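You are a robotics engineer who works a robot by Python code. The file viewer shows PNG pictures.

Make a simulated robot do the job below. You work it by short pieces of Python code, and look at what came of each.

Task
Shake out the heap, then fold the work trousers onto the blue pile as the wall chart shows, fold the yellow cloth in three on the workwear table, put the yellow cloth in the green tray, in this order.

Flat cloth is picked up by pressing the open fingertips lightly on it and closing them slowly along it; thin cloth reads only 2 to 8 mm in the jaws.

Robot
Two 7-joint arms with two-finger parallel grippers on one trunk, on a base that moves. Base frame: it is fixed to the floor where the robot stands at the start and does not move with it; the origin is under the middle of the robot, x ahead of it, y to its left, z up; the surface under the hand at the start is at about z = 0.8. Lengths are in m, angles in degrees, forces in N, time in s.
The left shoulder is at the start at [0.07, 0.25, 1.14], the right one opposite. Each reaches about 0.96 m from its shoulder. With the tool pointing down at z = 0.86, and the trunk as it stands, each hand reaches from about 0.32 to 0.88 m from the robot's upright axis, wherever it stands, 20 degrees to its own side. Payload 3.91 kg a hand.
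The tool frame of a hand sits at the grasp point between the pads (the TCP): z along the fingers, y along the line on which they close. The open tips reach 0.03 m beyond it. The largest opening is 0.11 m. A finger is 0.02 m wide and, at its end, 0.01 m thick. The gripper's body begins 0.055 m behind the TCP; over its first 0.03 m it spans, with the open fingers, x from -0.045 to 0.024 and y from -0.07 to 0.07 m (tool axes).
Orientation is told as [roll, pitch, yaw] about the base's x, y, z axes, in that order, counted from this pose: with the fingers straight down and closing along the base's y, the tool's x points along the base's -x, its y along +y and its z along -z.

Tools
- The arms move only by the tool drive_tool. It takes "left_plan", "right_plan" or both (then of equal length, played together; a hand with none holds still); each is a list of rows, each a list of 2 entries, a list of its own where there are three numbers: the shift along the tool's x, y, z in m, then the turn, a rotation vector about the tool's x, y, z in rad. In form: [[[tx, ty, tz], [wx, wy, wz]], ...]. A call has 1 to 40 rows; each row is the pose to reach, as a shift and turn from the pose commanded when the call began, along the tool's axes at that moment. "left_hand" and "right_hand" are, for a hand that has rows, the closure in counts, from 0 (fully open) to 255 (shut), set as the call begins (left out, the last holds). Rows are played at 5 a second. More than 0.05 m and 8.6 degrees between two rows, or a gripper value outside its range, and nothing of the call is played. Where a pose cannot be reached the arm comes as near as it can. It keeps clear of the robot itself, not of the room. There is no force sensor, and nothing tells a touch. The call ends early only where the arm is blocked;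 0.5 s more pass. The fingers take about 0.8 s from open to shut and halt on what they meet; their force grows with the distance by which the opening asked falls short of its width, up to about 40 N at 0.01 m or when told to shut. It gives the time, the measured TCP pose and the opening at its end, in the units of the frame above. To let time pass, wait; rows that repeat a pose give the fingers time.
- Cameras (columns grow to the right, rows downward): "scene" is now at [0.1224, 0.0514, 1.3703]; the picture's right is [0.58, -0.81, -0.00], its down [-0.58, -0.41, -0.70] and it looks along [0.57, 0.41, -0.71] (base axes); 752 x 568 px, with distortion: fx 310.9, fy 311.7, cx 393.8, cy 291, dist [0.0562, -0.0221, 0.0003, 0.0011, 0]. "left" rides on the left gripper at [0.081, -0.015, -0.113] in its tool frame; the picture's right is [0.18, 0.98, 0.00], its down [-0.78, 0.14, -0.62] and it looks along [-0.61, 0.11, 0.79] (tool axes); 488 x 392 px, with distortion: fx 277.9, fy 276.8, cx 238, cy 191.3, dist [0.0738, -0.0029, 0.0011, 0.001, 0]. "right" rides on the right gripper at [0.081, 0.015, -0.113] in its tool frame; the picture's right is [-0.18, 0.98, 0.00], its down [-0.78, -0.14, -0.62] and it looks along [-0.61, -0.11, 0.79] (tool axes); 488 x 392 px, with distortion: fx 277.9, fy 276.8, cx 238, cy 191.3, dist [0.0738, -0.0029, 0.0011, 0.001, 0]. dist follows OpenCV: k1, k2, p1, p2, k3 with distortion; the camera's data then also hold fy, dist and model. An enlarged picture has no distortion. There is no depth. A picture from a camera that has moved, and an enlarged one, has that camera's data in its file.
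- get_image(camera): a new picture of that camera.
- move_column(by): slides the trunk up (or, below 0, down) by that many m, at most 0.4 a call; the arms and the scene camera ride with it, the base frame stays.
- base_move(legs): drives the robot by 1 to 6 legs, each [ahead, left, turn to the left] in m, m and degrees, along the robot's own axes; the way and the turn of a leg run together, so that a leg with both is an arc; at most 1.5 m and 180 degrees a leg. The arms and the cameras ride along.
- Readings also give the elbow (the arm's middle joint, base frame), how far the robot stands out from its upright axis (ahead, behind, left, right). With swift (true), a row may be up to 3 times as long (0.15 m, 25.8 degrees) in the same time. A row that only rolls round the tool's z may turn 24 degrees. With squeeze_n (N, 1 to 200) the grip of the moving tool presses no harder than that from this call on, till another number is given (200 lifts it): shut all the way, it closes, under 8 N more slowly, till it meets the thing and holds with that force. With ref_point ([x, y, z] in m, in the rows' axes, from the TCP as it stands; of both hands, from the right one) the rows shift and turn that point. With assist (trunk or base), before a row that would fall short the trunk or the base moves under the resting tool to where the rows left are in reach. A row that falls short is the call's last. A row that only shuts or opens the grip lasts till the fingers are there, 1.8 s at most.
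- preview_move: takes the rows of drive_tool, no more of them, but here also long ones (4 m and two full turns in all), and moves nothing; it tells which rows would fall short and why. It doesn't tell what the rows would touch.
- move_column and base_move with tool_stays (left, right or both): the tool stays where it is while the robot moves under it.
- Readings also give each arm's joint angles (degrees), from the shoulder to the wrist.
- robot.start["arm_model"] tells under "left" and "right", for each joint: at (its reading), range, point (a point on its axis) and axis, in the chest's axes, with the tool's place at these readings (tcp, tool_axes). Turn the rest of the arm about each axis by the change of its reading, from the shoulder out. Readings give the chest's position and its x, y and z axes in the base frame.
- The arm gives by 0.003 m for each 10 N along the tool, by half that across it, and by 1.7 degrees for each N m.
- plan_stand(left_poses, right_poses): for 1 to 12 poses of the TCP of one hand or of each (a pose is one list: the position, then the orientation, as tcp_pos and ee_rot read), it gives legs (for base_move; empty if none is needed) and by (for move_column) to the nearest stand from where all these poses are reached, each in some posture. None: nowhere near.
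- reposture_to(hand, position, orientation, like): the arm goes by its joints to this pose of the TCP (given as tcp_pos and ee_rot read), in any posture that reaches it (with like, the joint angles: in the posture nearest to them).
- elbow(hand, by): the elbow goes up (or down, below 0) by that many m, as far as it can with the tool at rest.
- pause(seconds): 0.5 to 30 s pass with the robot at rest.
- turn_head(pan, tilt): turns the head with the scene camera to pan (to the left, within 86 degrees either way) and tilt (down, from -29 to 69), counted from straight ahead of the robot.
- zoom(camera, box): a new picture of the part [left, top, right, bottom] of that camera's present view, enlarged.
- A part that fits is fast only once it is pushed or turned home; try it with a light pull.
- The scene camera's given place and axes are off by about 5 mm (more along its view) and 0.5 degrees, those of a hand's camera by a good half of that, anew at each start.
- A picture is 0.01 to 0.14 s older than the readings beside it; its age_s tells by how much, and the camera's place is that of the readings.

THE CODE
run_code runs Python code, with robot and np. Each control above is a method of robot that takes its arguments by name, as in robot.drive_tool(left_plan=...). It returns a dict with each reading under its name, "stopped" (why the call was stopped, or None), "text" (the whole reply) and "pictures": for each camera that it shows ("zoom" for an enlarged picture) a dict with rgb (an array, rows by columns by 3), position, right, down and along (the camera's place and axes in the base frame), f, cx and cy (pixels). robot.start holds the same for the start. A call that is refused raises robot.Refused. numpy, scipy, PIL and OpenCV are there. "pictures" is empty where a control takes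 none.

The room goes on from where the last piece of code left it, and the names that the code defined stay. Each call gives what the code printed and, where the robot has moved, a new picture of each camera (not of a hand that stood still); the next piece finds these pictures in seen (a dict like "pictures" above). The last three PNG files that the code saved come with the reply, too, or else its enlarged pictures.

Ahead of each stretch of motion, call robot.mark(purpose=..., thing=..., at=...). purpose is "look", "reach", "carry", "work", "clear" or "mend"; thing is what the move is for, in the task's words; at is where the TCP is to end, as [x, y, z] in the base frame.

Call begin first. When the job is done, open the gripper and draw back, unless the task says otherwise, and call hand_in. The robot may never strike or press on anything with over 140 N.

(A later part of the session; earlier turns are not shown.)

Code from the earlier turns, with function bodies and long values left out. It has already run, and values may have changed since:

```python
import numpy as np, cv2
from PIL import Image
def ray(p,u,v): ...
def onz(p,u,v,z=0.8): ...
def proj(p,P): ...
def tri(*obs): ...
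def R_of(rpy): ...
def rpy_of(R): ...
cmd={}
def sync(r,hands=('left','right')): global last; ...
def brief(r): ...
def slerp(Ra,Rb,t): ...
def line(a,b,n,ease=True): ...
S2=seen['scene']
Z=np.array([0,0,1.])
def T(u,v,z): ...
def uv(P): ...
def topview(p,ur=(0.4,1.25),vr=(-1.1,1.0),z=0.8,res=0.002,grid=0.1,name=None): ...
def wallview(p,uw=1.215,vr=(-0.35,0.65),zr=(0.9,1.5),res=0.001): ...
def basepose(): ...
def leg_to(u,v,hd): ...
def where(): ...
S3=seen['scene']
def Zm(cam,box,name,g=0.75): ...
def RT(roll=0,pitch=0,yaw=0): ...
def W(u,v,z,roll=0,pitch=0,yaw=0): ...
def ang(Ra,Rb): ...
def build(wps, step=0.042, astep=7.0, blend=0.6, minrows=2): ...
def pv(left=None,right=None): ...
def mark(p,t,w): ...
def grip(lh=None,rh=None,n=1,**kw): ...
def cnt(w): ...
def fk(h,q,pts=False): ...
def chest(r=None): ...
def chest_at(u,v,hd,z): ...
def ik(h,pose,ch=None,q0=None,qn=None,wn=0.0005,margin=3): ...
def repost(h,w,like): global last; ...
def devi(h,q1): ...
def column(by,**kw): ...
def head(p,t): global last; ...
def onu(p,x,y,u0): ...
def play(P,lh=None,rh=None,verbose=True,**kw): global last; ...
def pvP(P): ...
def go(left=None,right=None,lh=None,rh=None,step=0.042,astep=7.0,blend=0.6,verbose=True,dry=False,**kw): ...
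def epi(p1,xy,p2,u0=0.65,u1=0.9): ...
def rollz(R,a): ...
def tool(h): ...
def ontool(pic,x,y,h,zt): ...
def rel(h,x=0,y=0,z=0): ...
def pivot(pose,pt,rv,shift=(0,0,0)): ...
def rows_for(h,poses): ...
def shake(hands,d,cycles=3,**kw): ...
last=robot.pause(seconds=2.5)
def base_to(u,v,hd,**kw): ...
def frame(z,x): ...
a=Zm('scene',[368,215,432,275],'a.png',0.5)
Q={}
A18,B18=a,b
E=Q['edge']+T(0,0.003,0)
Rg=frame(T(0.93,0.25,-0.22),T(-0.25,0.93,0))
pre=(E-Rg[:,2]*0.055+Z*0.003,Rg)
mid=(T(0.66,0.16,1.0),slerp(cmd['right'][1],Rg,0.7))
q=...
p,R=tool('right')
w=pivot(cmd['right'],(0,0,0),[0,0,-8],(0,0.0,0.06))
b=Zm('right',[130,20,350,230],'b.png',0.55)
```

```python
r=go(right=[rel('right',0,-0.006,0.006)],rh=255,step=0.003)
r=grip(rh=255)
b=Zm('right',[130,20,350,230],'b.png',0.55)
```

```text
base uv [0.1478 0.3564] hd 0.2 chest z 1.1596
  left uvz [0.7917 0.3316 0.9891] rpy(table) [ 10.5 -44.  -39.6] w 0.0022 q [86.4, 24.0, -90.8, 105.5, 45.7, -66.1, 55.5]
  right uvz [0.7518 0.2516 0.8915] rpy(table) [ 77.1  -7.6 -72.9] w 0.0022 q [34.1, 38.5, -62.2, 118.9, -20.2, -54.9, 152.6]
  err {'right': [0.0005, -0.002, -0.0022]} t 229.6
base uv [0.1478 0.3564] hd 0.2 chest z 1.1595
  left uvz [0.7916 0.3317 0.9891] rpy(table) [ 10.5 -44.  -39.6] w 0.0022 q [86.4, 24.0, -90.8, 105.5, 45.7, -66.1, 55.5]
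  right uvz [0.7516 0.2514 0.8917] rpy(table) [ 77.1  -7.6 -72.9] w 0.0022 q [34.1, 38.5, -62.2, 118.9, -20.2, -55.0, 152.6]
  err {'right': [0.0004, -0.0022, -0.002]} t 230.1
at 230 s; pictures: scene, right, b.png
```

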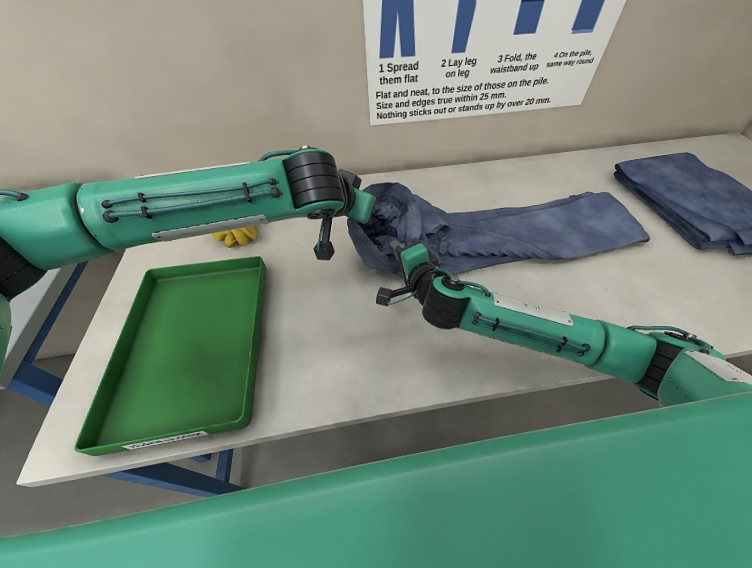

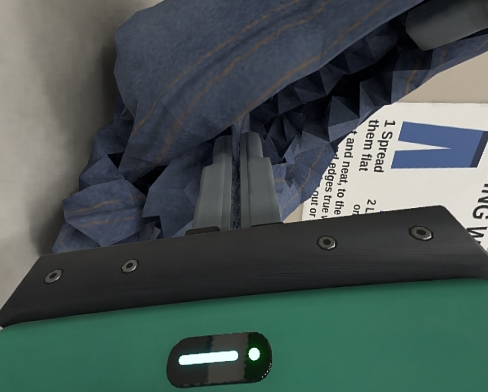

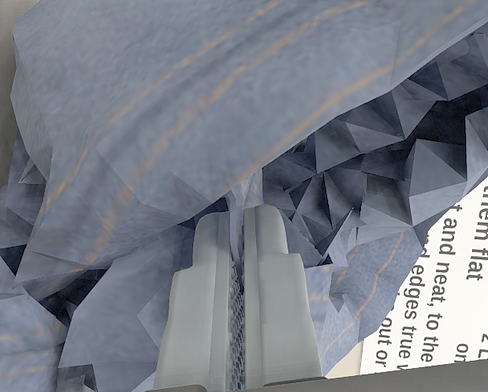

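```python
Lw=[(T(0.78,0.39,1.10),rollz(RT(0,-45,-15),0)),(T(0.76,0.42,1.35),RT(0,-50,-5)),(T(0.74,0.43,1.59),RT(0,-62,0))]
Rw=[(T(0.76,0.14,1.06),rollz(RT(0,-55,12),35)),(T(0.76,0.10,1.35),RT(0,-50,5)),(T(0.74,0.095,1.59),RT(0,-62,0))]
for h,L in(('left',Lw),('right',Rw)):
    q=last[h+'_joint angles']
    for w in L:
        o=ik(h,w,q0=q); q=o[0]; print(h,o)
mark('work','work trousers',T(0.74,0.26,1.93))
r=go(left=Lw,right=Rw,blend=2)
r=column(0.33); head(-10,22); where()
```

```text
left (array([ 93.7,  29.8, -82.8, 110.8,  54.9, -78.9,  67.9]), 0.0, np.float64(0.0), array([0.58, 0.78, 1.19]))
left (array([114.3,  26.4, -71.6,  99. ,  69.8, -95.5,  64.1]), 0.0, np.float64(0.0), array([0.55, 0.76, 1.32]))
left (array([133.9,  16.6, -68.9,  71. ,  68.4, -98.4,  49.7]), 0.0, np.float64(0.0), array([0.5 , 0.7 , 1.44]))
right (array([ 66.6,  54.6, -60.6, 126. ,  40. , -73. ,  90.8]), 0.0, np.float64(0.0), array([ 0.45, -0.21,  1.07]))
right (array([ 101.5,   45.2,  -53.3,  104.6,   68.5, -100.1,   45.3]), 0.0, np.float64(0.0), array([ 0.51, -0.17,  1.23]))
right (array([ 125.6,   31.9,  -54.3,   77.1,   62.7, -103.9,   34.7]), 0.0, np.float64(0.0), array([ 0.5 , -0.1 ,  1.37]))
base uv [0.1478 0.3564] hd 0.2 chest z 1.1609
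  left uvz [0.7422 0.4281 1.588 ] rpy(table) [ -0.1 -61.7   0.2] w 0.0023 q [133.0, 15.5, -67.2, 70.9, 66.7, -99.6, 49.8]
  right uvz [0.7417 0.0917 1.5858] rpy(table) [  0.  -62.   -0.1] w 0.0022 q [128.4, 34.7, -60.0, 78.2, 67.1, -100.8, 36.2]
  err {'left': [0.0022, -0.0019, -0.002], 'right': [0.0017, -0.0033, -0.0042]} t 234.8
base uv [0.1478 0.3564] hd 0.2 chest z 1.49
  left uvz [0.7425 0.4274 1.918 ] rpy(table) [ -0.1 -61.7   0.2] w 0.0023 q [133.7, 15.8, -68.2, 71.1, 67.7, -99.2, 50.2]
  right uvz [0.741  0.0923 1.9151] rpy(table) [  0.1 -62.2  -0.3] w 0.0022 q [128.9, 35.1, -60.9, 78.5, 67.8, -100.3, 36.6]
at 242 s; pictures: scene, right, left
```

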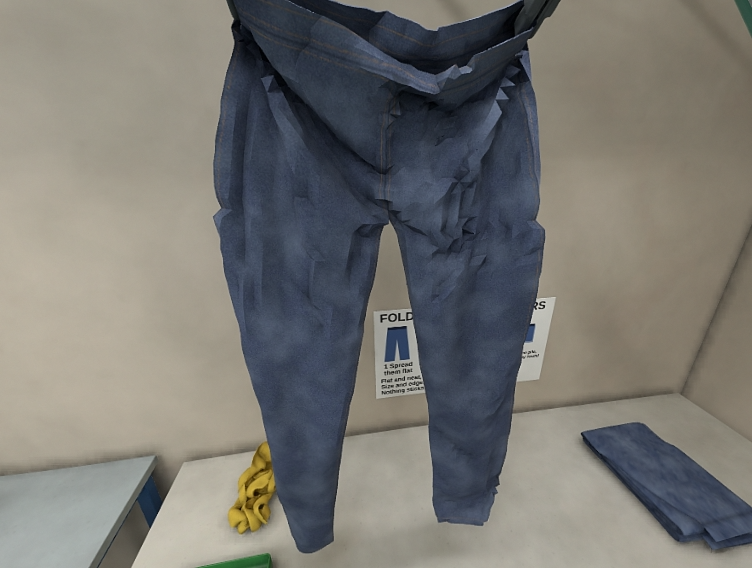

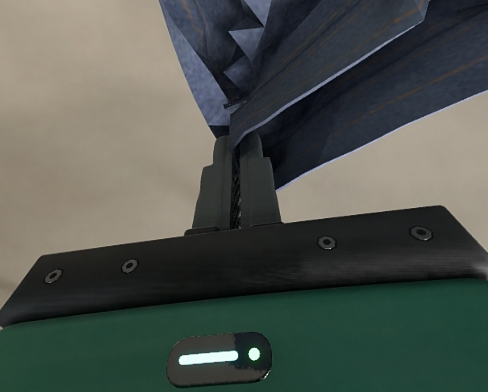

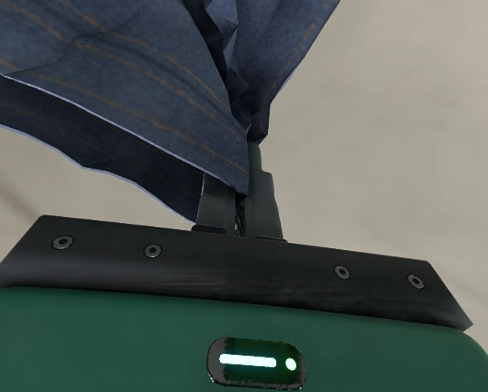

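```python
Lw=[(T(0.745,0.448,1.918),RT(0,-60,0))]; Rw=[(T(0.745,0.073,1.918),RT(0,-60,0))]
mark('work','work trousers',Rw[-1])
r=go(left=Lw,right=Rw,step=0.01)
head(-10,12)
a=Zm('scene',[190,20,580,300],'a.png',0.55)
```

```text
base uv [0.1478 0.3564] hd 0.2 chest z 1.49
  left uvz [0.7456 0.4462 1.9201] rpy(table) [  0.4 -60.3  -0.4] w 0.0023 q [133.5, 17.2, -67.5, 70.3, 68.7, -99.8, 47.7]
  right uvz [0.7447 0.0724 1.9171] rpy(table) [  0.6 -60.1  -0.2] w 0.0022 q [129.1, 35.6, -60.3, 75.6, 69.1, -101.3, 33.6]
  err {'left': [0.0006, -0.0018, 0.0021], 'right': [-0.0003, -0.0006, -0.0009]} t 243.7
at 246 s; pictures: scene, right, left, a.png
```

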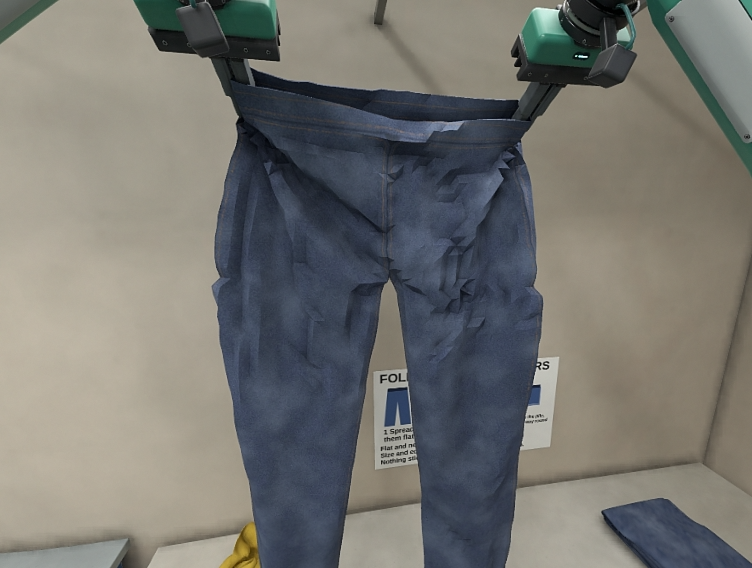

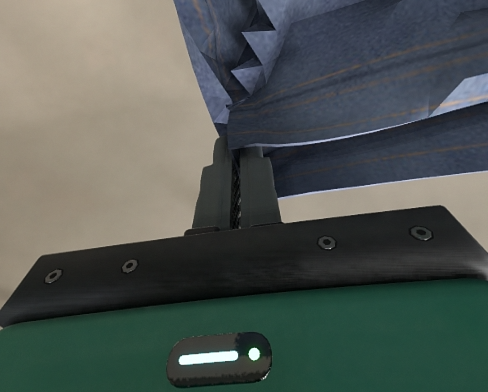

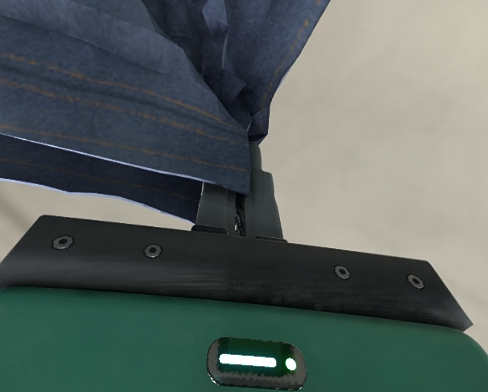

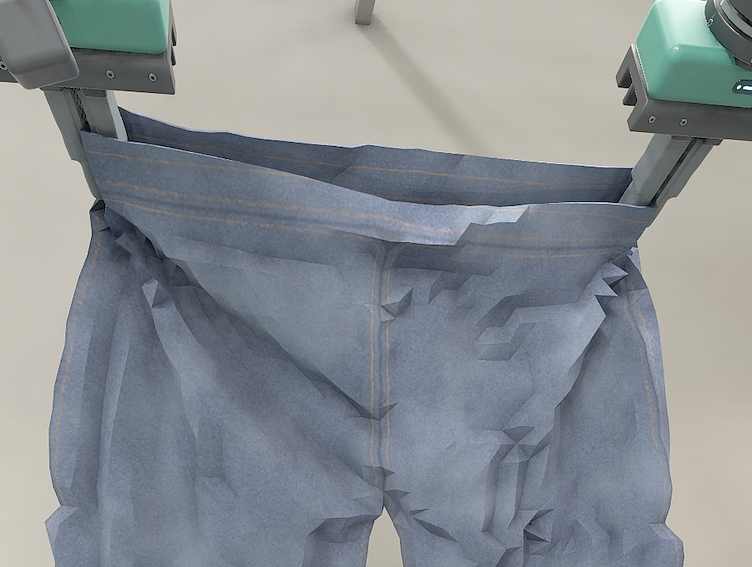

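```python
Lw=[(T(0.745,0.456,1.918),RT(0,-60,0))]; Rw=[(T(0.745,0.064,1.918),RT(0,-60,0))]
mark('work','heap of work trousers',Rw[-1])
r=go(left=Lw,right=Rw,step=0.008)
r=shake(['left','right'],T(-0.025,0,0.06),3)
last=robot.pause(seconds=3)
a=Zm('scene',[190,20,580,400],'a.png',0.55)
```

```text
base uv [0.1478 0.3564] hd 0.2 chest z 1.49
  left uvz [0.7438 0.4505 1.9187] rpy(table) [  0.4 -60.2  -0.9] w 0.0025 q [133.2, 17.8, -67.2, 70.8, 68.9, -99.9, 47.4]
  right uvz [0.7432 0.0684 1.9184] rpy(table) [  0.7 -60.2   0.3] w 0.0023 q [129.0, 36.1, -59.8, 75.6, 69.6, -101.0, 32.8]
  err {'left': [-0.0012, -0.0055, 0.0007], 'right': [-0.0018, 0.0044, 0.0004]} t 247.8
base uv [0.1476 0.3565] hd 0.2 chest z 1.4893
  left uvz [0.7585 0.4543 1.9122] rpy(table) [  0.4 -59.8  -1. ] w 0.0025 q [132.4, 18.1, -67.2, 70.7, 68.4, -99.4, 46.9]
  right uvz [0.7483 0.0684 1.9131] rpy(table) [  0.9 -59.7   0.5] w 0.0027 q [128.4, 36.1, -59.2, 76.1, 69.4, -101.4, 32.9]
  err {'left': [0.0135, -0.0017, -0.0058], 'right': [0.0033, 0.0044, -0.0049]} t 251.6
at 256 s; pictures: scene, right, left, a.png
```

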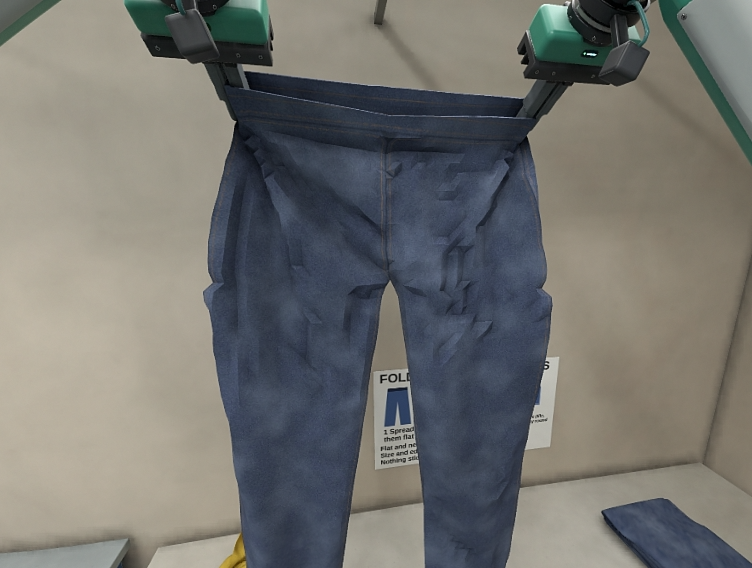

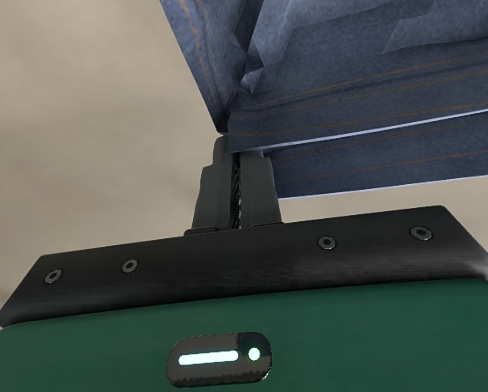

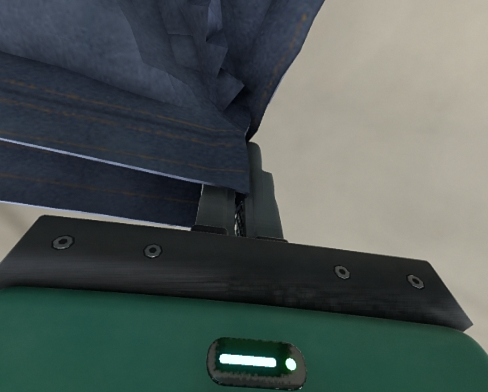

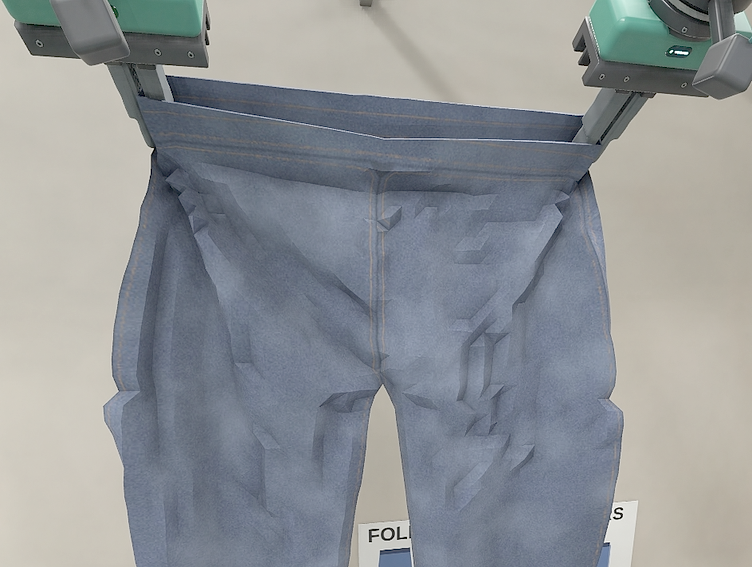

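```python
S19=seen['scene']
head(-10,40)
S20=robot.get_image(camera='scene')['pictures']['scene']
Image.fromarray(topview(S20,(0.4,1.25),(-1.1,1.0),z=0.8,res=0.002)).save('a.png')
def uview(p,u0,vr,zr,res=0.002):
    im=wallview(p,u0,vr,zr,res)
    for zz in np.arange(np.ceil(zr[0]*10)/10,zr[1],0.1):
        y=int((zr[1]-zz)/res); cv2.line(im,(0,y),(im.shape[1],y),(255,80,80),1); cv2.putText(im,'%.1f'%zz,(2,y-2),0,0.4,(255,0,0),1)
    for vv in np.arange(np.ceil(vr[0]*10)/10,vr[1],0.1):
        x=int((vr[1]-vv)/res); cv2.line(im,(x,0),(x,im.shape[0]),(255,80,80),1); cv2.putText(im,'%.1f'%vv,(x+2,12),0,0.4,(255,0,0),1)
    return im
Image.fromarray(np.hstack([uview(S19,0.765,(-0.15,0.65),(0.75,2.0)),uview(S20,0.765,(-0.15,0.65),(0.75,2.0))])).save('b.png')
for n,xy in dict(rimNR=(228,353),rimFR=(294,225),rimFL=(202,218),rimNL=(98,338)).items(): print(n,uv(onz(S3,*xy,0.84)))
print(uv(onz(S3,230,361,0.8)))
```

```text
rimNR [0.4755 0.5547 0.84  ]
rimFR [0.8551 0.5629 0.84  ]
rimFL [0.8472 0.8125 0.84  ]
rimNL [0.4742 0.8107 0.84  ]
[0.4781 0.5689 0.8   ]
at 261 s; pictures: scene, a.png, b.png
```

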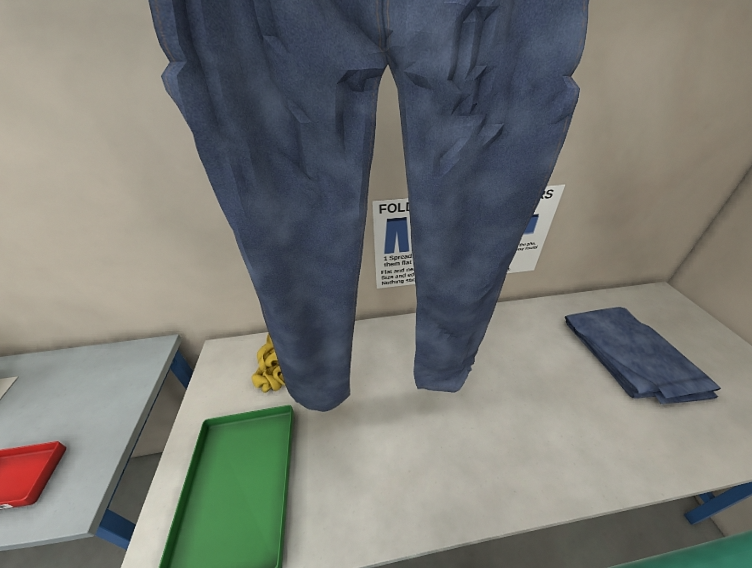

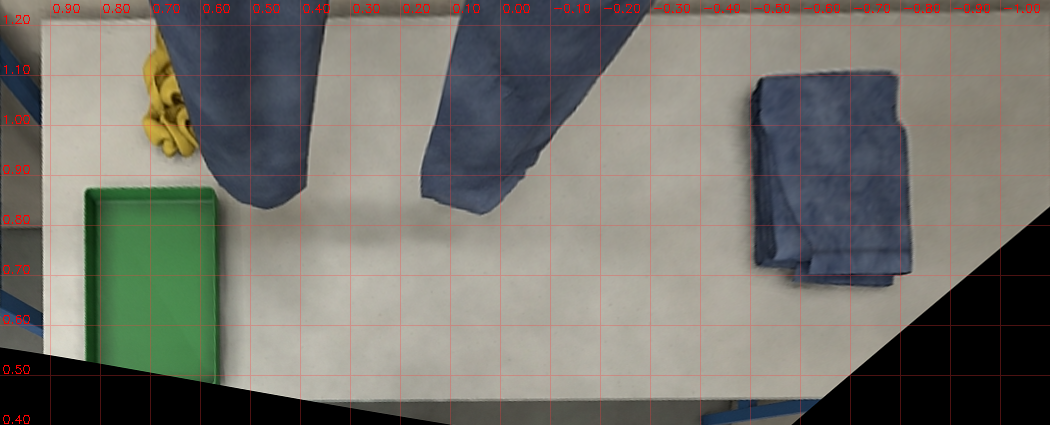

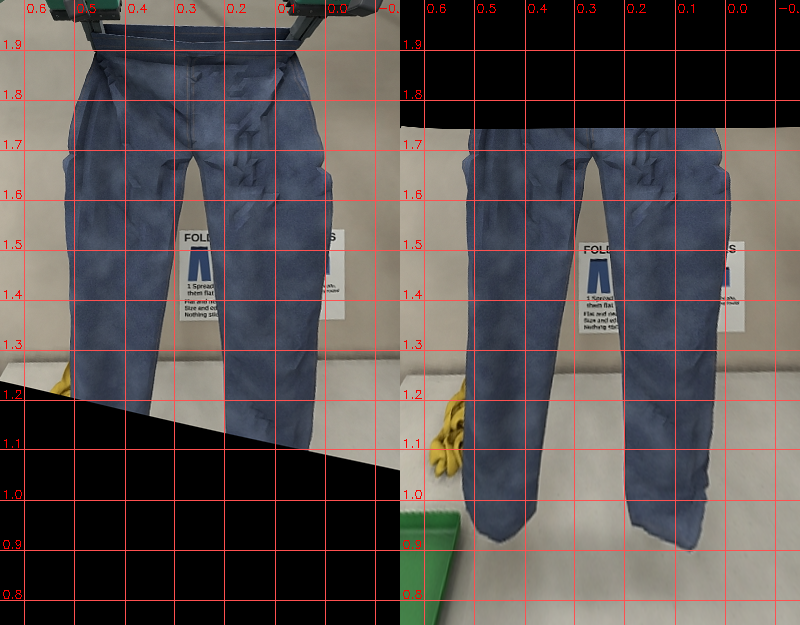

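```python
sync(last)
def pair(uc,vc,z,yaw,pitch,sep=0.382,hy=None):
    l=np.array([-np.sin(np.radians(yaw)),np.cos(np.radians(yaw))]); hy=yaw if hy is None else hy
    return (T(uc+l[0]*sep/2,vc+l[1]*sep/2,z),RT(0,pitch,hy)),(T(uc-l[0]*sep/2,vc-l[1]*sep/2,z),RT(0,pitch,hy))
def chk(ch,pp,q0=None):
    out=[]
    for i,h in enumerate(('left','right')):
        o=ik(h,pp[i],ch=ch,q0=(q0[i] if q0 else last[h+'_joint angles'])); out.append(o)
    return out
def show(o): return ' | '.join('%s e%.3f/%.0f'%(x[0].round(0).astype(int).tolist(),x[1],x[2]) for x in o)
for B in [(0.2,-0.15,-45),(0.2,-0.25,-45),(0.2,-0.1,-60),(0.2,0.0,-60),(0.2,-0.2,-60)]:
    print(B)
    for pp in [pair(0.76,-0.47,1.86,-90,-70,hy=-75),pair(0.76,-0.25,1.62,-90,-55,hy=-85),pair(0.76,-0.05,1.42,-90,-45,hy=-90)]:
        print('   ',show(chk(chest_at(*B,1.49),pp)))
for B in [(0.2,0.6,-45),(0.2,0.72,-45),(0.2,0.6,-60),(0.2,0.75,-60)]:
    print(B)
    for pp in [pair(0.76,0.1,1.27,-90,-45),pair(0.76,0.3,1.07,-90,-40),pair(0.76,0.505,0.85,-90,-35)]:
        print('   ',show(chk(chest_at(*B,1.2),pp)))
```

```text
(0.2, -0.15, -45)
    [112, 33, -51, 54, 83, -73, -7] e0.000/0 | [151, -1, -94, 75, 78, -112, 86] e0.000/0
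    [98, 75, -63, 90, 113, -73, -20] e0.000/0 | [152, -20, -92, 86, 113, -112, 132] e0.021/2
    [123, 102, -106, 96, 119, -77, -50] e0.000/0 | [167, -20, -99, 83, 131, -69, 162] e0.243/48
(0.2, -0.25, -45)
    [111, 44, -48, 65, 88, -78, -5] e0.000/0 | [161, -10, -97, 70, 90, -112, 90] e0.000/0
    [111, 86, -76, 91, 120, -77, -28] e0.000/0 | [156, -20, -85, 87, 118, -112, 136] e0.082/8
    [134, 110, -107, 90, 115, -92, -56] e0.000/0 | [167, -20, -85, 101, 140, -74, 152] e0.220/26
(0.2, -0.1, -60)
    [116, 48, -55, 61, 80, -76, -2] e0.000/0 | [137, -11, -73, 66, 56, -112, 75] e0.000/0
    [120, 91, -82, 96, 110, -75, -16] e0.000/0 | [145, -20, -82, 88, 99, -112, 126] e0.044/4
    [139, 121, -101, 101, 105, -94, -42] e0.000/0 | [167, -20, -85, 105, 132, -72, 143] e0.167/20
(0.2, 0.0, -60)
    [116, 36, -57, 45, 77, -70, -7] e0.000/0 | [131, -6, -74, 63, 50, -105, 68] e0.000/0
    [106, 80, -72, 91, 105, -70, -11] e0.000/0 | [139, -19, -88, 84, 92, -112, 119] e0.000/0
    [130, 112, -106, 104, 107, -78, -35] e0.000/0 | [155, -20, -97, 90, 116, -79, 164] e0.184/40
(0.2, -0.2, -60)
    [117, 59, -53, 71, 85, -81, -1] e0.000/0 | [149, -16, -79, 64, 72, -112, 82] e0.000/0
    [132, 100, -85, 96, 112, -87, -21] e0.000/0 | [153, -20, -76, 90, 108, -112, 129] e0.101/6
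    [145, 126, -92, 95, 101, -110, -49] e0.000/0 | [167, -20, -78, 104, 133, -72, 147] e0.214/25
(0.2, 0.6, -45)
    [97, 15, -56, 32, 85, -75, -30] e0.000/0 | [119, 17, -96, 93, 76, -112, 111] e0.000/0
    [76, 52, -66, 81, 93, -63, -20] e0.000/0 | [103, -2, -99, 105, 80, -112, 147] e0.000/0
    [63, 73, -85, 90, 107, -40, -43] e0.000/0 | [68, -20, -106, 92, 58, -112, 159] e0.023/4
(0.2, 0.72, -45)
    [102, -2, -66, 5, 96, -67, -40] e0.063/1 | [107, 23, -85, 84, 58, -112, 93] e0.000/0
    [78, 34, -64, 62, 86, -65, -22] e0.000/0 | [98, 12, -96, 104, 68, -112, 132] e0.000/0
    [61, 58, -76, 81, 94, -45, -31] e0.000/0 | [72, -10, -105, 95, 55, -112, 152] e0.000/0
(0.2, 0.6, -60)
    [93, 43, -59, 58, 87, -76, -17] e0.000/0 | [111, -1, -85, 79, 66, -112, 101] e0.000/0
    [88, 78, -86, 93, 102, -54, -19] e0.000/0 | [100, -16, -95, 94, 72, -112, 136] e0.000/0
    [100, 97, -129, 97, 115, -33, -49] e0.000/0 | [52, -20, -101, 94, 32, -112, 138] e0.063/11
(0.2, 0.75, -60)
    [104, 12, -67, 5, 94, -70, -40] e0.025/0 | [103, 2, -79, 63, 50, -104, 81] e0.000/0
    [78, 56, -69, 74, 91, -60, -16] e0.000/0 | [90, -3, -88, 90, 54, -112, 115] e0.000/0
    [68, 78, -94, 89, 104, -33, -30] e0.000/0 | [64, -19, -101, 86, 42, -112, 134] e0.000/0
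at 261 s; pictures: none, as the robot has not moved
```

```python
def pr(vc,z,pl,pr_,yl,yr,uc=0.76,sep=0.382):
    return (T(uc+sep/2,vc,z),RT(0,pl,yl)),(T(uc-sep/2,vc,z),RT(0,pr_,yr))
for hd in(-30,-45):
  for B,zc,pps in [((0.2,-0.15),1.49,[pr(-0.47,1.86,-70,-70,-70,-55),pr(-0.3,1.66,-58,-55,-75,-50),pr(-0.12,1.47,-45,-40,-80,-45),pr(-0.02,1.37,-40,-30,-80,-45)]),
                 ((0.2,0.55),1.19,[pr(0.12,1.27,-45,-40,-85,-60),pr(0.3,1.07,-40,-35,-90,-65),pr(0.505,0.85,-35,-25,-90,-70)]),
                 ((0.2,0.68),1.19,[pr(0.25,1.2,-45,-40,-85,-60),pr(0.505,0.85,-35,-25,-90,-80)])]:
    print(hd,B); q0=None
    for pp in pps:
        o=chk(chest_at(*B,hd,zc),pp,q0); q0=[x[0] for x in o]; print('   ',uv(pp[0][0])[1:],show(o))
```

```text
-30 (0.2, -0.15)
    [-0.47  1.86] [115, 10, -51, 35, 83, -66, -13] e0.000/0 | [148, 20, -88, 94, 74, -112, 82] e0.000/0
    [-0.3   1.66] [93, 42, -51, 79, 92, -74, -8] e0.000/0 | [141, 3, -85, 107, 93, -111, 116] e0.000/0
    [-0.12  1.47] [74, 68, -52, 93, 105, -73, -27] e0.000/0 | [129, -20, -86, 101, 95, -100, 139] e0.025/7
    [-0.02  1.37] [63, 81, -56, 94, 112, -67, -41] e0.000/0 | [118, -20, -87, 96, 88, -93, 159] e0.136/32
-30 (0.2, 0.55)
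    [0.12 1.27] [100, -2, -54, 21, 85, -74, -33] e0.000/0 | [116, 38, -84, 116, 79, -112, 100] e0.000/0
    [0.3  1.07] [74, 31, -56, 72, 86, -73, -27] e0.000/0 | [100, 13, -93, 123, 77, -112, 140] e0.000/0
    [0.505 0.85 ] [50, 52, -56, 81, 91, -60, -45] e0.000/0 | [76, -15, -107, 100, 65, -103, 158] e0.000/0
-30 (0.2, 0.68)
    [0.25 1.2 ] [92, 3, -57, 34, 84, -70, -29] e0.000/0 | [107, 39, -83, 121, 72, -112, 104] e0.000/0
    [0.505 0.85 ] [58, 38, -62, 72, 85, -59, -38] e0.000/0 | [69, 5, -98, 109, 56, -110, 154] e0.000/0
-45 (0.2, -0.15)
    [-0.47  1.86] [113, 34, -54, 57, 80, -71, -1] e0.000/0 | [136, 6, -71, 86, 62, -112, 75] e0.000/0
    [-0.3   1.66] [95, 67, -54, 91, 97, -73, -3] e0.000/0 | [134, -8, -75, 100, 83, -112, 109] e0.000/0
    [-0.12  1.47] [86, 96, -70, 101, 116, -67, -30] e0.000/0 | [142, -20, -83, 99, 93, -84, 140] e0.094/23
    [-0.02  1.37] [84, 106, -82, 101, 120, -62, -47] e0.000/0 | [136, -20, -82, 97, 87, -75, 162] e0.222/47
-45 (0.2, 0.55)
    [0.12 1.27] [94, 28, -59, 55, 85, -76, -15] e0.000/0 | [107, 19, -74, 104, 70, -112, 92] e0.000/0
    [0.3  1.07] [72, 58, -60, 87, 93, -66, -21] e0.000/0 | [96, -1, -89, 112, 69, -112, 128] e0.000/0
    [0.505 0.85 ] [48, 79, -68, 92, 108, -43, -47] e0.000/0 | [58, -20, -99, 96, 44, -112, 137] e0.017/2
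-45 (0.2, 0.68)
    [0.25 1.2 ] [88, 32, -61, 61, 85, -70, -14] e0.000/0 | [99, 20, -75, 110, 63, -112, 94] e0.000/0
    [0.505 0.85 ] [54, 63, -68, 85, 94, -48, -33] e0.000/0 | [64, -8, -96, 99, 49, -112, 140] e0.000/0
at 261 s; pictures: none, as the robot has not moved
```

```python
pp=pr(-0.47,1.88,-72,-70,-70,-55)
mark('carry','work trousers',pp[0])
r=base_to(0.2,-0.15,-30); where()
cL,cR=uv(cmd['left'][0]),uv(cmd['right'][0]); c0=(cL+cR)/2; d=cL-cR; y0=np.degrees(np.arctan2(d[1],d[0]))-90
print(c0,y0)
Lw=[];Rw=[]
for f in (0.25,0.5,0.75,1.0):
    c=c0+(np.array([0.76,-0.47,1.88])-c0)*f; yw=y0+(-90-y0)*f
    a_,b_=pair(*c,yw,0)
    Lw.append((a_[0],slerp(cmd['left'][1],pp[0][1],f))); Rw.append((b_[0],slerp(cmd['right'][1],pp[1][1],f)))
r=go(left=Lw,right=Rw,step=0.02,blend=0.3)
head(0,50)
```

```text
base uv [ 0.2092 -0.1479] hd -29.7 chest z 1.4893
  left uvz [ 0.7752 -0.3644  1.916 ] rpy(table) [  0.4 -60.2 -30.3] w 0.0025 q [132.7, 18.2, -67.1, 71.2, 68.5, -99.8, 47.3]
  right uvz [ 0.5784 -0.6925  1.9171] rpy(table) [  0.9 -60.1 -28.9] w 0.0027 q [128.6, 36.3, -59.0, 76.7, 69.6, -101.7, 33.1]
[ 0.6768 -0.5284  1.9165] -30.963152801785654
base uv [ 0.2092 -0.1478] hd -29.6 chest z 1.4909
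  left uvz [ 0.9527 -0.4643  1.8789] rpy(table) [  0.1 -71.9 -69.6] w 0.0022 q [116.4, 11.1, -51.5, 37.6, 83.9, -65.5, -9.8]
  right uvz [ 0.5694 -0.4649  1.8799] rpy(table) [  1.3 -70.2 -56.1] w 0.0022 q [153.4, 19.7, -90.5, 92.5, 77.9, -111.0, 81.4]
  err {'left': [0.0017, 0.0057, -0.0011], 'right': [0.0004, 0.0051, -0.0001]} t 269.2
at 271 s; pictures: scene, right, left
```

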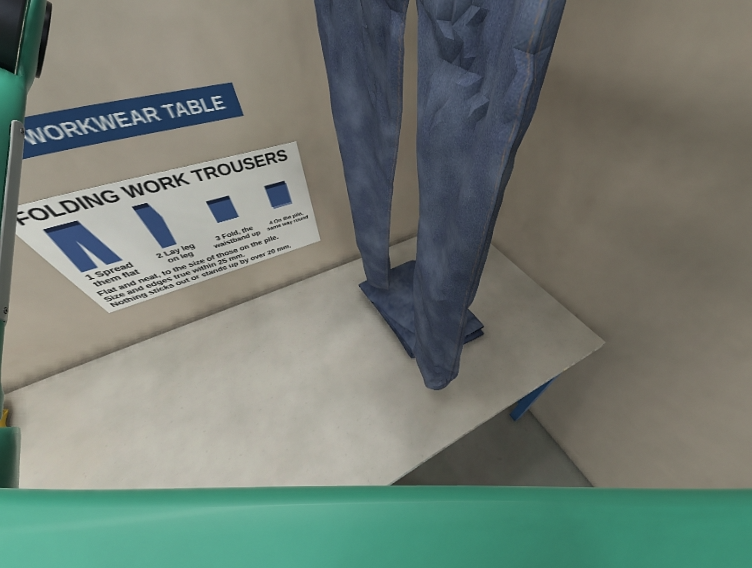

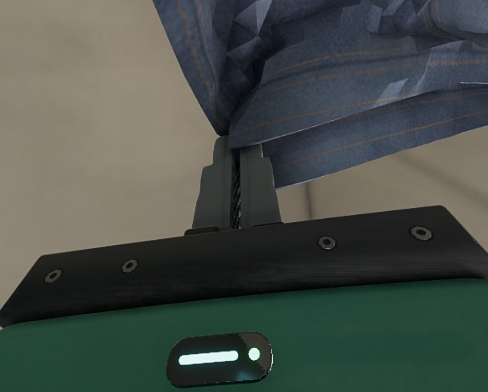

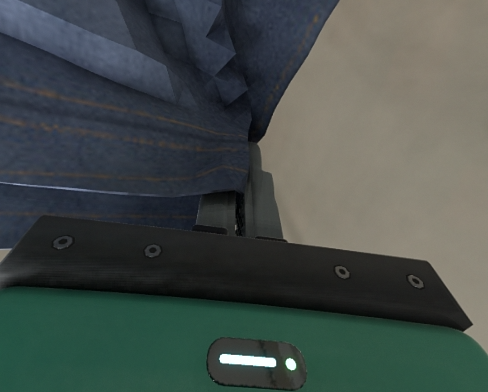

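```python
w1=pr(-0.41,1.81,-67,-65,-72,-53); w2=pr(-0.30,1.69,-58,-55,-75,-50); w3=pr(-0.20,1.585,-52,-47,-78,-47)
mark('carry','work trousers',w3[0])
r=go(left=[w1[0],w2[0],w3[0]],right=[w1[1],w2[1],w3[1]],step=0.022)
```

```text
base uv [ 0.2092 -0.1478] hd -29.6 chest z 1.4895
  left uvz [ 0.9523 -0.1934  1.5842] rpy(table) [  0.1 -52.2 -77.7] w 0.0022 q [84.5, 56.4, -48.3, 90.4, 99.8, -76.5, -13.8]
  right uvz [ 0.5723 -0.1962  1.5834] rpy(table) [  0.2 -47.7 -47.3] w 0.0022 q [146.6, -9.2, -88.0, 105.2, 105.1, -99.4, 127.2]
  err {'left': [0.0013, 0.0066, -0.0008], 'right': [0.0033, 0.0038, -0.0016]} t 276.3
at 277 s; pictures: scene, right, left
```

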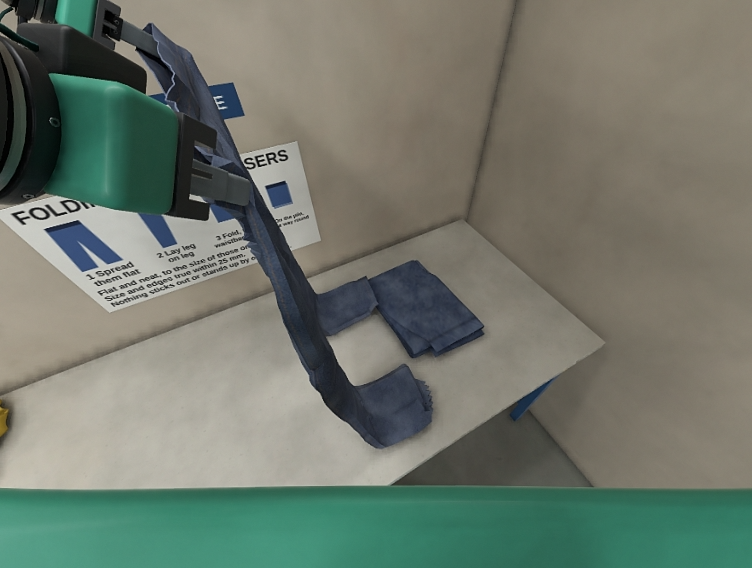

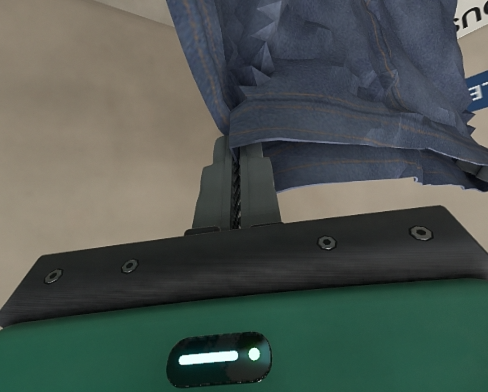

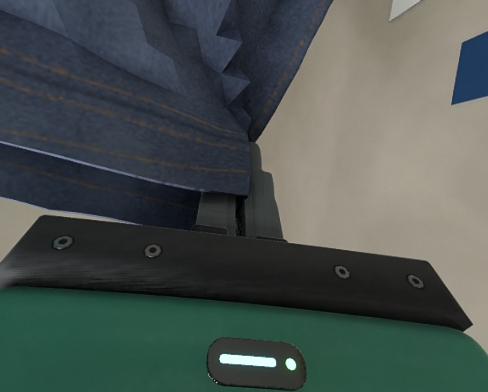

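```python
a=Zm('scene',[300,250,500,460],'a.png',0.6)
Image.fromarray(topview(a,(0.4,1.15),(-0.85,-0.1),z=0.805,res=0.001)).save('b.png')
```

```text
at 280 s; pictures: a.png, b.png
```

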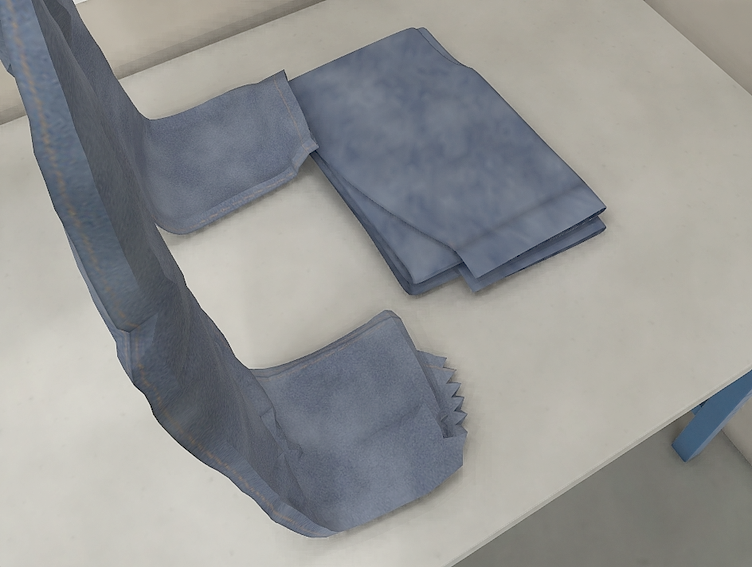

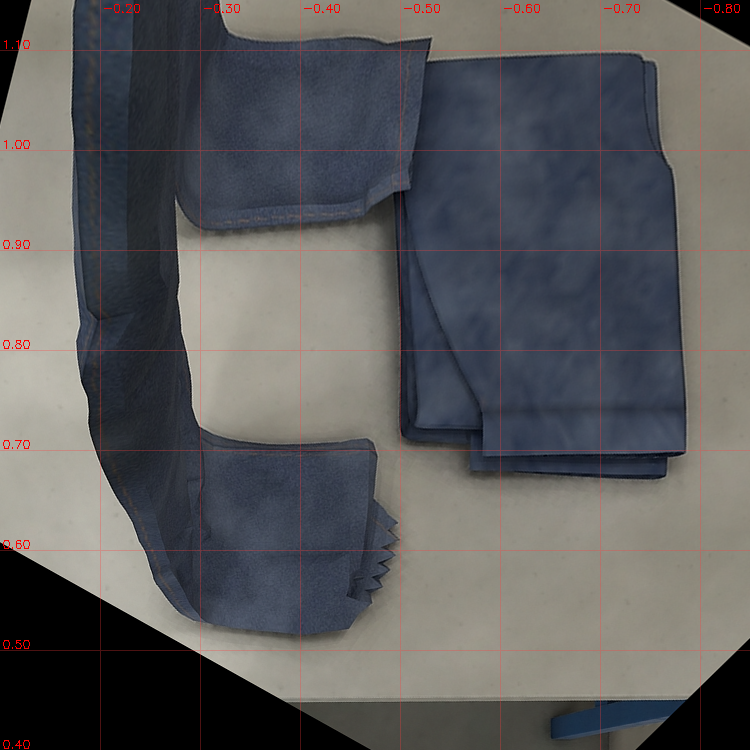

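```python
mark('carry','work trousers',pr(0.16,1.22,0,0,0,0)[0])
r=base_to(0.2,0.14,-30,tool_stays='both'); where()
r=column(-0.30,tool_stays='both'); where()
w1=pr(-0.03,1.42,-50,-45,-82,-50,sep=0.385); w2=pr(0.13,1.25,-45,-38,-85,-50,sep=0.387)
r=go(left=[w1[0],w2[0]],right=[w1[1],w2[1]],step=0.028)
```

```text
base uv [0.1965 0.1321] hd -30.1 chest z 1.491
  left uvz [ 0.9548 -0.2004  1.5834] rpy(table) [  0.  -52.  -78.3] w 0.0022 q [93.1, 21.4, -58.1, 62.0, 84.8, -68.9, -10.0]
  right uvz [ 0.5738 -0.1986  1.583 ] rpy(table) [  0.4 -47.3 -47.8] w 0.0022 q [139.4, 29.0, -101.3, 122.8, 87.8, -92.7, 106.0]
base uv [0.1966 0.132 ] hd -30.1 chest z 1.3145
  left uvz [ 0.9537 -0.2016  1.5837] rpy(table) [  0.1 -51.9 -78.4] w 0.0022 q [113.3, 7.6, -55.3, 29.0, 88.8, -80.1, -21.8]
  right uvz [ 0.5729 -0.2011  1.5835] rpy(table) [  0.7 -47.7 -48. ] w 0.0022 q [148.5, 26.6, -94.4, 100.8, 97.0, -100.9, 85.7]
right hand would fall short: row 17 (row 17: the arm would meet the robot's body; short by 0.019 m and 1.0 degrees; the last pose is in reach with the trunk moved by 0.15 m; with assist the robot looks for a place from which the rows are in reach)
Traceback (most recent call last):
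  File "code75", line 6, in <module>
    r=go(left=[w1[0],w2[0]],right=[w1[1],w2[1]],step=0.028)
  File "code29", line 36, in go
    print(t); raise RuntimeError('not in reach; nothing moved')
              ^^^^^^^^^^^^^^^^^^^^^^^^^^^^^^^^^^^^^^^^^^^^^^^^^
RuntimeError: not in reach; nothing moved
at 290 s; pictures: scene, right, left
```

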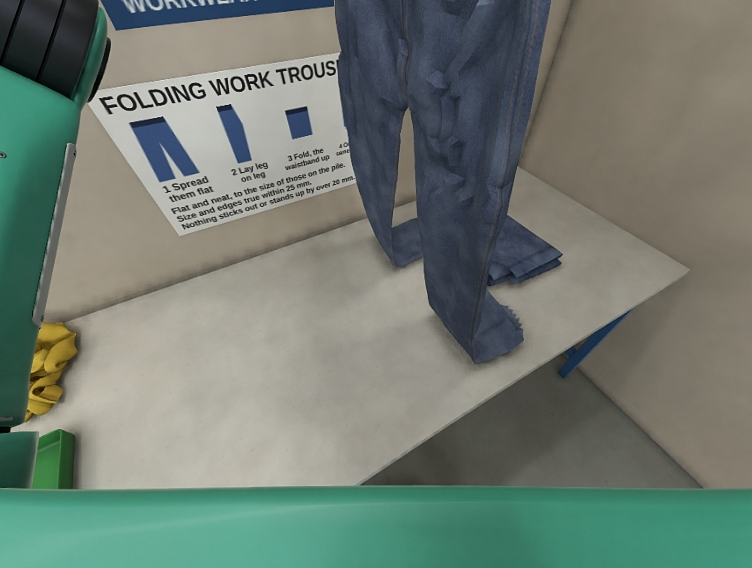

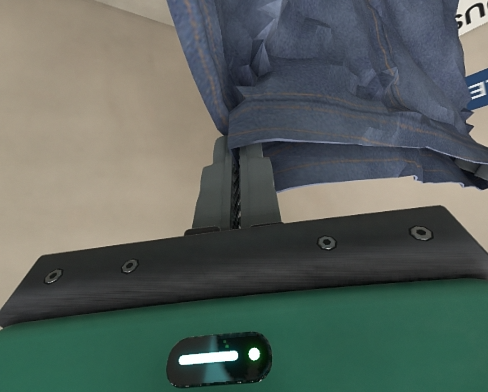

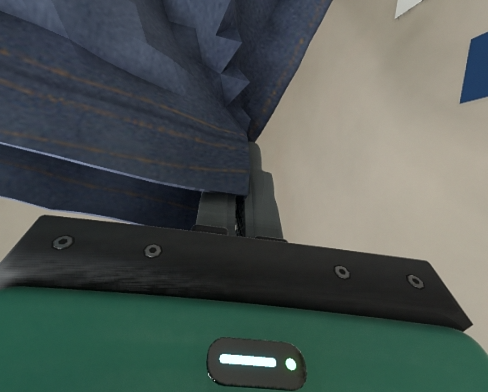

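```python
w1=pr(-0.06,1.45,-50,-45,-82,-50,sep=0.386); w2=pr(0.06,1.32,-45,-38,-85,-50,sep=0.388)
r=go(left=[w1[0],w2[0]],right=[w1[1],w2[1]],step=0.028)
r=base_to(0.2,0.265,-30); r=column(-0.13); where()
```

```text
base uv [0.1966 0.132 ] hd -30.1 chest z 1.3147
  left uvz [0.9516 0.0599 1.3202] rpy(table) [ -0.4 -45.1 -84.4] w 0.0023 q [78.0, 53.6, -50.0, 88.3, 98.7, -77.9, -21.9]
  right uvz [0.5651 0.0621 1.3208] rpy(table) [  0.7 -38.2 -50.6] w 0.0022 q [139.9, -8.1, -94.2, 111.5, 105.5, -90.1, 134.2]
  err {'left': [-0.0024, -0.0001, 0.0002], 'right': [-0.0009, 0.0021, 0.0008]} t 293.9
base uv [0.2035 0.2671] hd -30.0 chest z 1.185
  left uvz [0.9525 0.1975 1.1904] rpy(table) [ -0.3 -45.  -84. ] w 0.0023 q [78.0, 53.8, -50.0, 88.6, 98.6, -77.9, -21.6]
  right uvz [0.5683 0.1979 1.1906] rpy(table) [  1.2 -38.7 -50.9] w 0.0022 q [139.7, -8.4, -94.2, 111.4, 104.9, -90.3, 134.8]
at 299 s; pictures: scene, right, left
```

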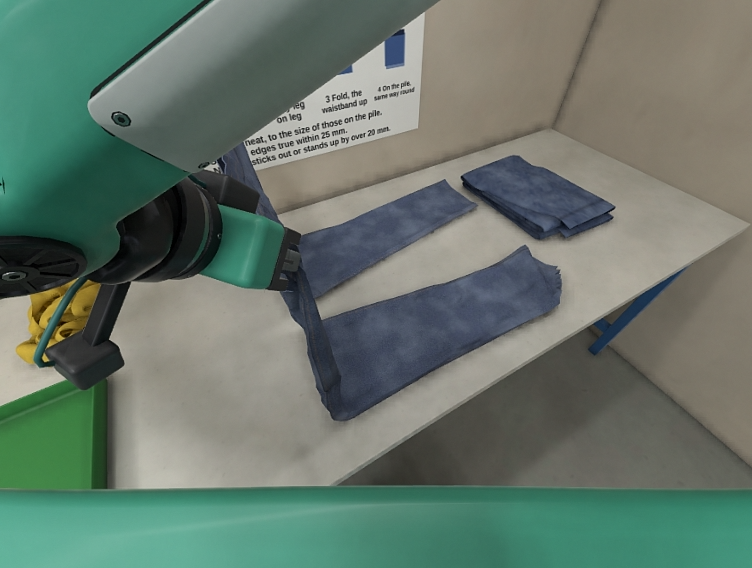

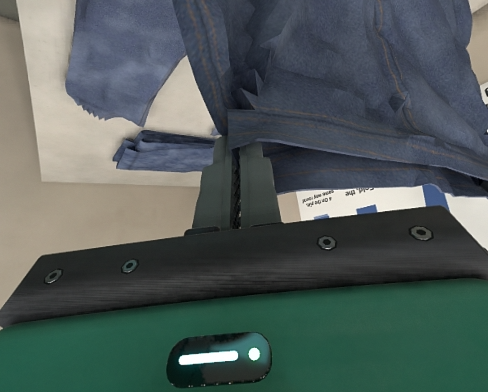

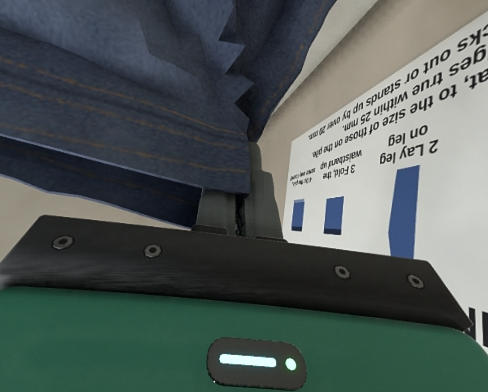

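```python
print('leg foot',uv(onz(S3,243,445,0.0)),uv(onz(S2,555,446,0.0)))
mark('carry','work trousers',pr(0.51,0.85,0,0,0,0)[0])
r=base_to(0.185,0.585,-30,tool_stays='both'); where()
w1=pr(0.34,1.05,-42,-35,-88,-60,sep=0.386); w2=pr(0.46,0.925,-38,-30,-90,-68,sep=0.384); w3=pr(0.51,0.85,-35,-27,-90,-72,sep=0.384)
go(left=[w1[0],w2[0],w3[0]],right=[w1[1],w2[1],w3[1]],step=0.025,dry=True)
```

```text
leg foot [0.4891 0.8531 0.    ] [ 0.4897 -1.0428  0.    ]
base uv [0.1818 0.5812] hd -29.6 chest z 1.1849
  left uvz [0.9545 0.196  1.1898] rpy(table) [ -0.3 -44.9 -84. ] w 0.0023 q [90.3, 10.3, -57.9, 43.4, 85.0, -70.6, -25.6]
  right uvz [0.5699 0.1975 1.1895] rpy(table) [  1.4 -38.6 -50.8] w 0.0022 q [134.3, 33.7, -111.9, 123.4, 84.6, -83.5, 106.0]
every row is in reach
at 307 s; pictures: scene
```

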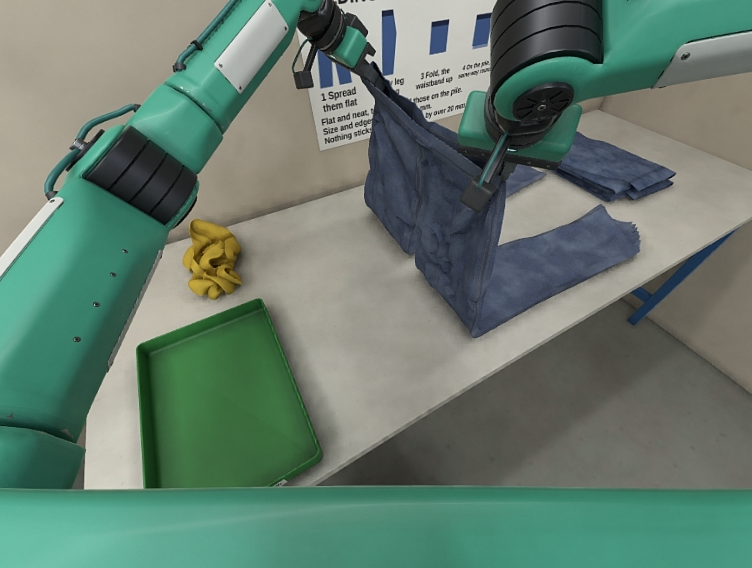

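```python
w3=pr(0.512,0.85,-28,-27,-90,-72,sep=0.384)
r=go(left=[w1[0],w2[0],w3[0]],right=[w1[1],w2[1],w3[1]],step=0.025)
```

```text
base uv [0.1819 0.5811] hd -29.6 chest z 1.1846
  left uvz [0.9529 0.5131 0.8476] rpy(table) [  0.1 -28.2 -89.9] w 0.0022 q [56.8, 47.5, -61.2, 77.5, 85.3, -65.4, -39.4]
  right uvz [0.5699 0.5134 0.8529] rpy(table) [  0.9 -27.4 -72.6] w 0.0022 q [88.2, -15.6, -113.6, 101.4, 73.7, -93.6, 162.9]
  err {'left': [0.0009, 0.0011, -0.0024], 'right': [0.0019, 0.0014, 0.0029]} t 311.6
at 312 s; pictures: scene, right, left
```

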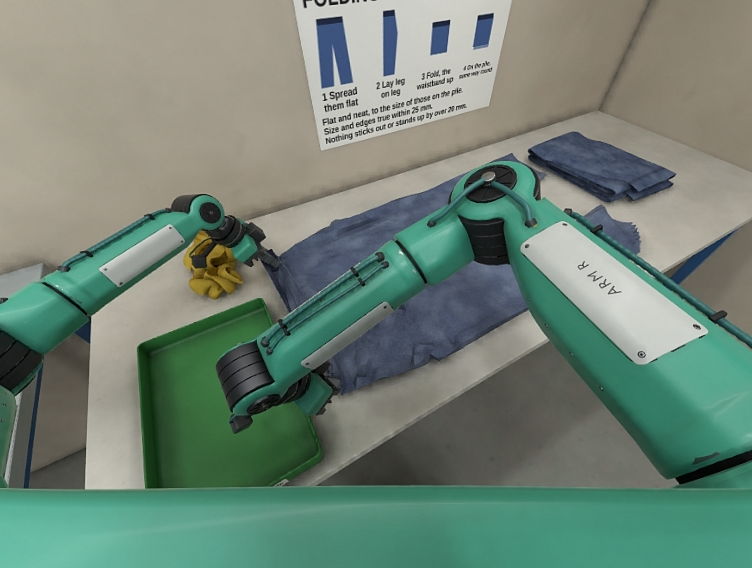

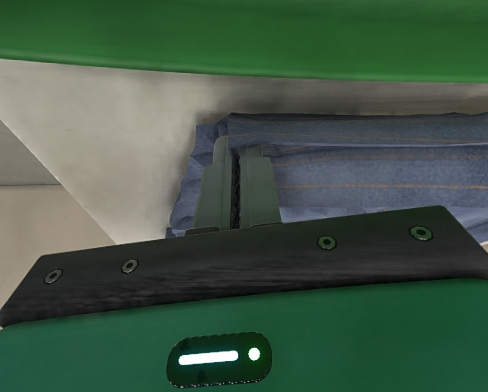

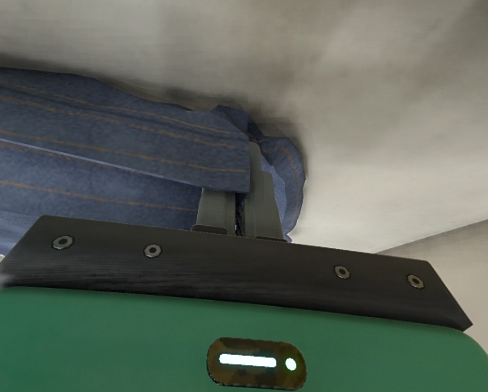

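```python
mark('clear','work trousers',T(0.57,0.57,1.0))
r=grip(lh=cnt(0.02),rh=cnt(0.02),verbose=False)
def off(w,du=0,dv=0,dz=0): return (w[0]+T(du,dv,dz),w[1])
l1=off(rel('left',0,0,-0.05),0,0.012,0); r1=off(rel('right',0,0,-0.05),0,0.012,0)
l2=(T(0.88,0.62,1.03),RT(0,-25,-65)); r2=(T(0.57,0.46,1.05),RT(0,-20,-45))
l3=(T(0.78,0.66,1.08),RT(0,-20,-40)); r3=(T(0.50,0.10,1.08),RT(0,-15,-25))
r=go(left=[l1,l2,l3],right=[r1,r2,r3],step=0.04,blend=0.8)
```

```text
base uv [0.1819 0.5811] hd -29.6 chest z 1.1874
  left uvz [0.7781 0.6594 1.0774] rpy(table) [ -0.4 -20.2 -40.2] w 0.0201 q [67.4, 76.9, -52.1, 128.6, 83.3, -89.5, 38.8]
  right uvz [0.4994 0.1009 1.079 ] rpy(table) [ -0.1 -15.  -24.8] w 0.0203 q [102.0, 60.5, -90.9, 123.4, 87.3, -86.9, 58.1]
  err {'left': [-0.0019, -0.0006, -0.0026], 'right': [-0.0006, 0.0009, -0.001]} t 319.1
at 319 s; pictures: scene, right, left
```

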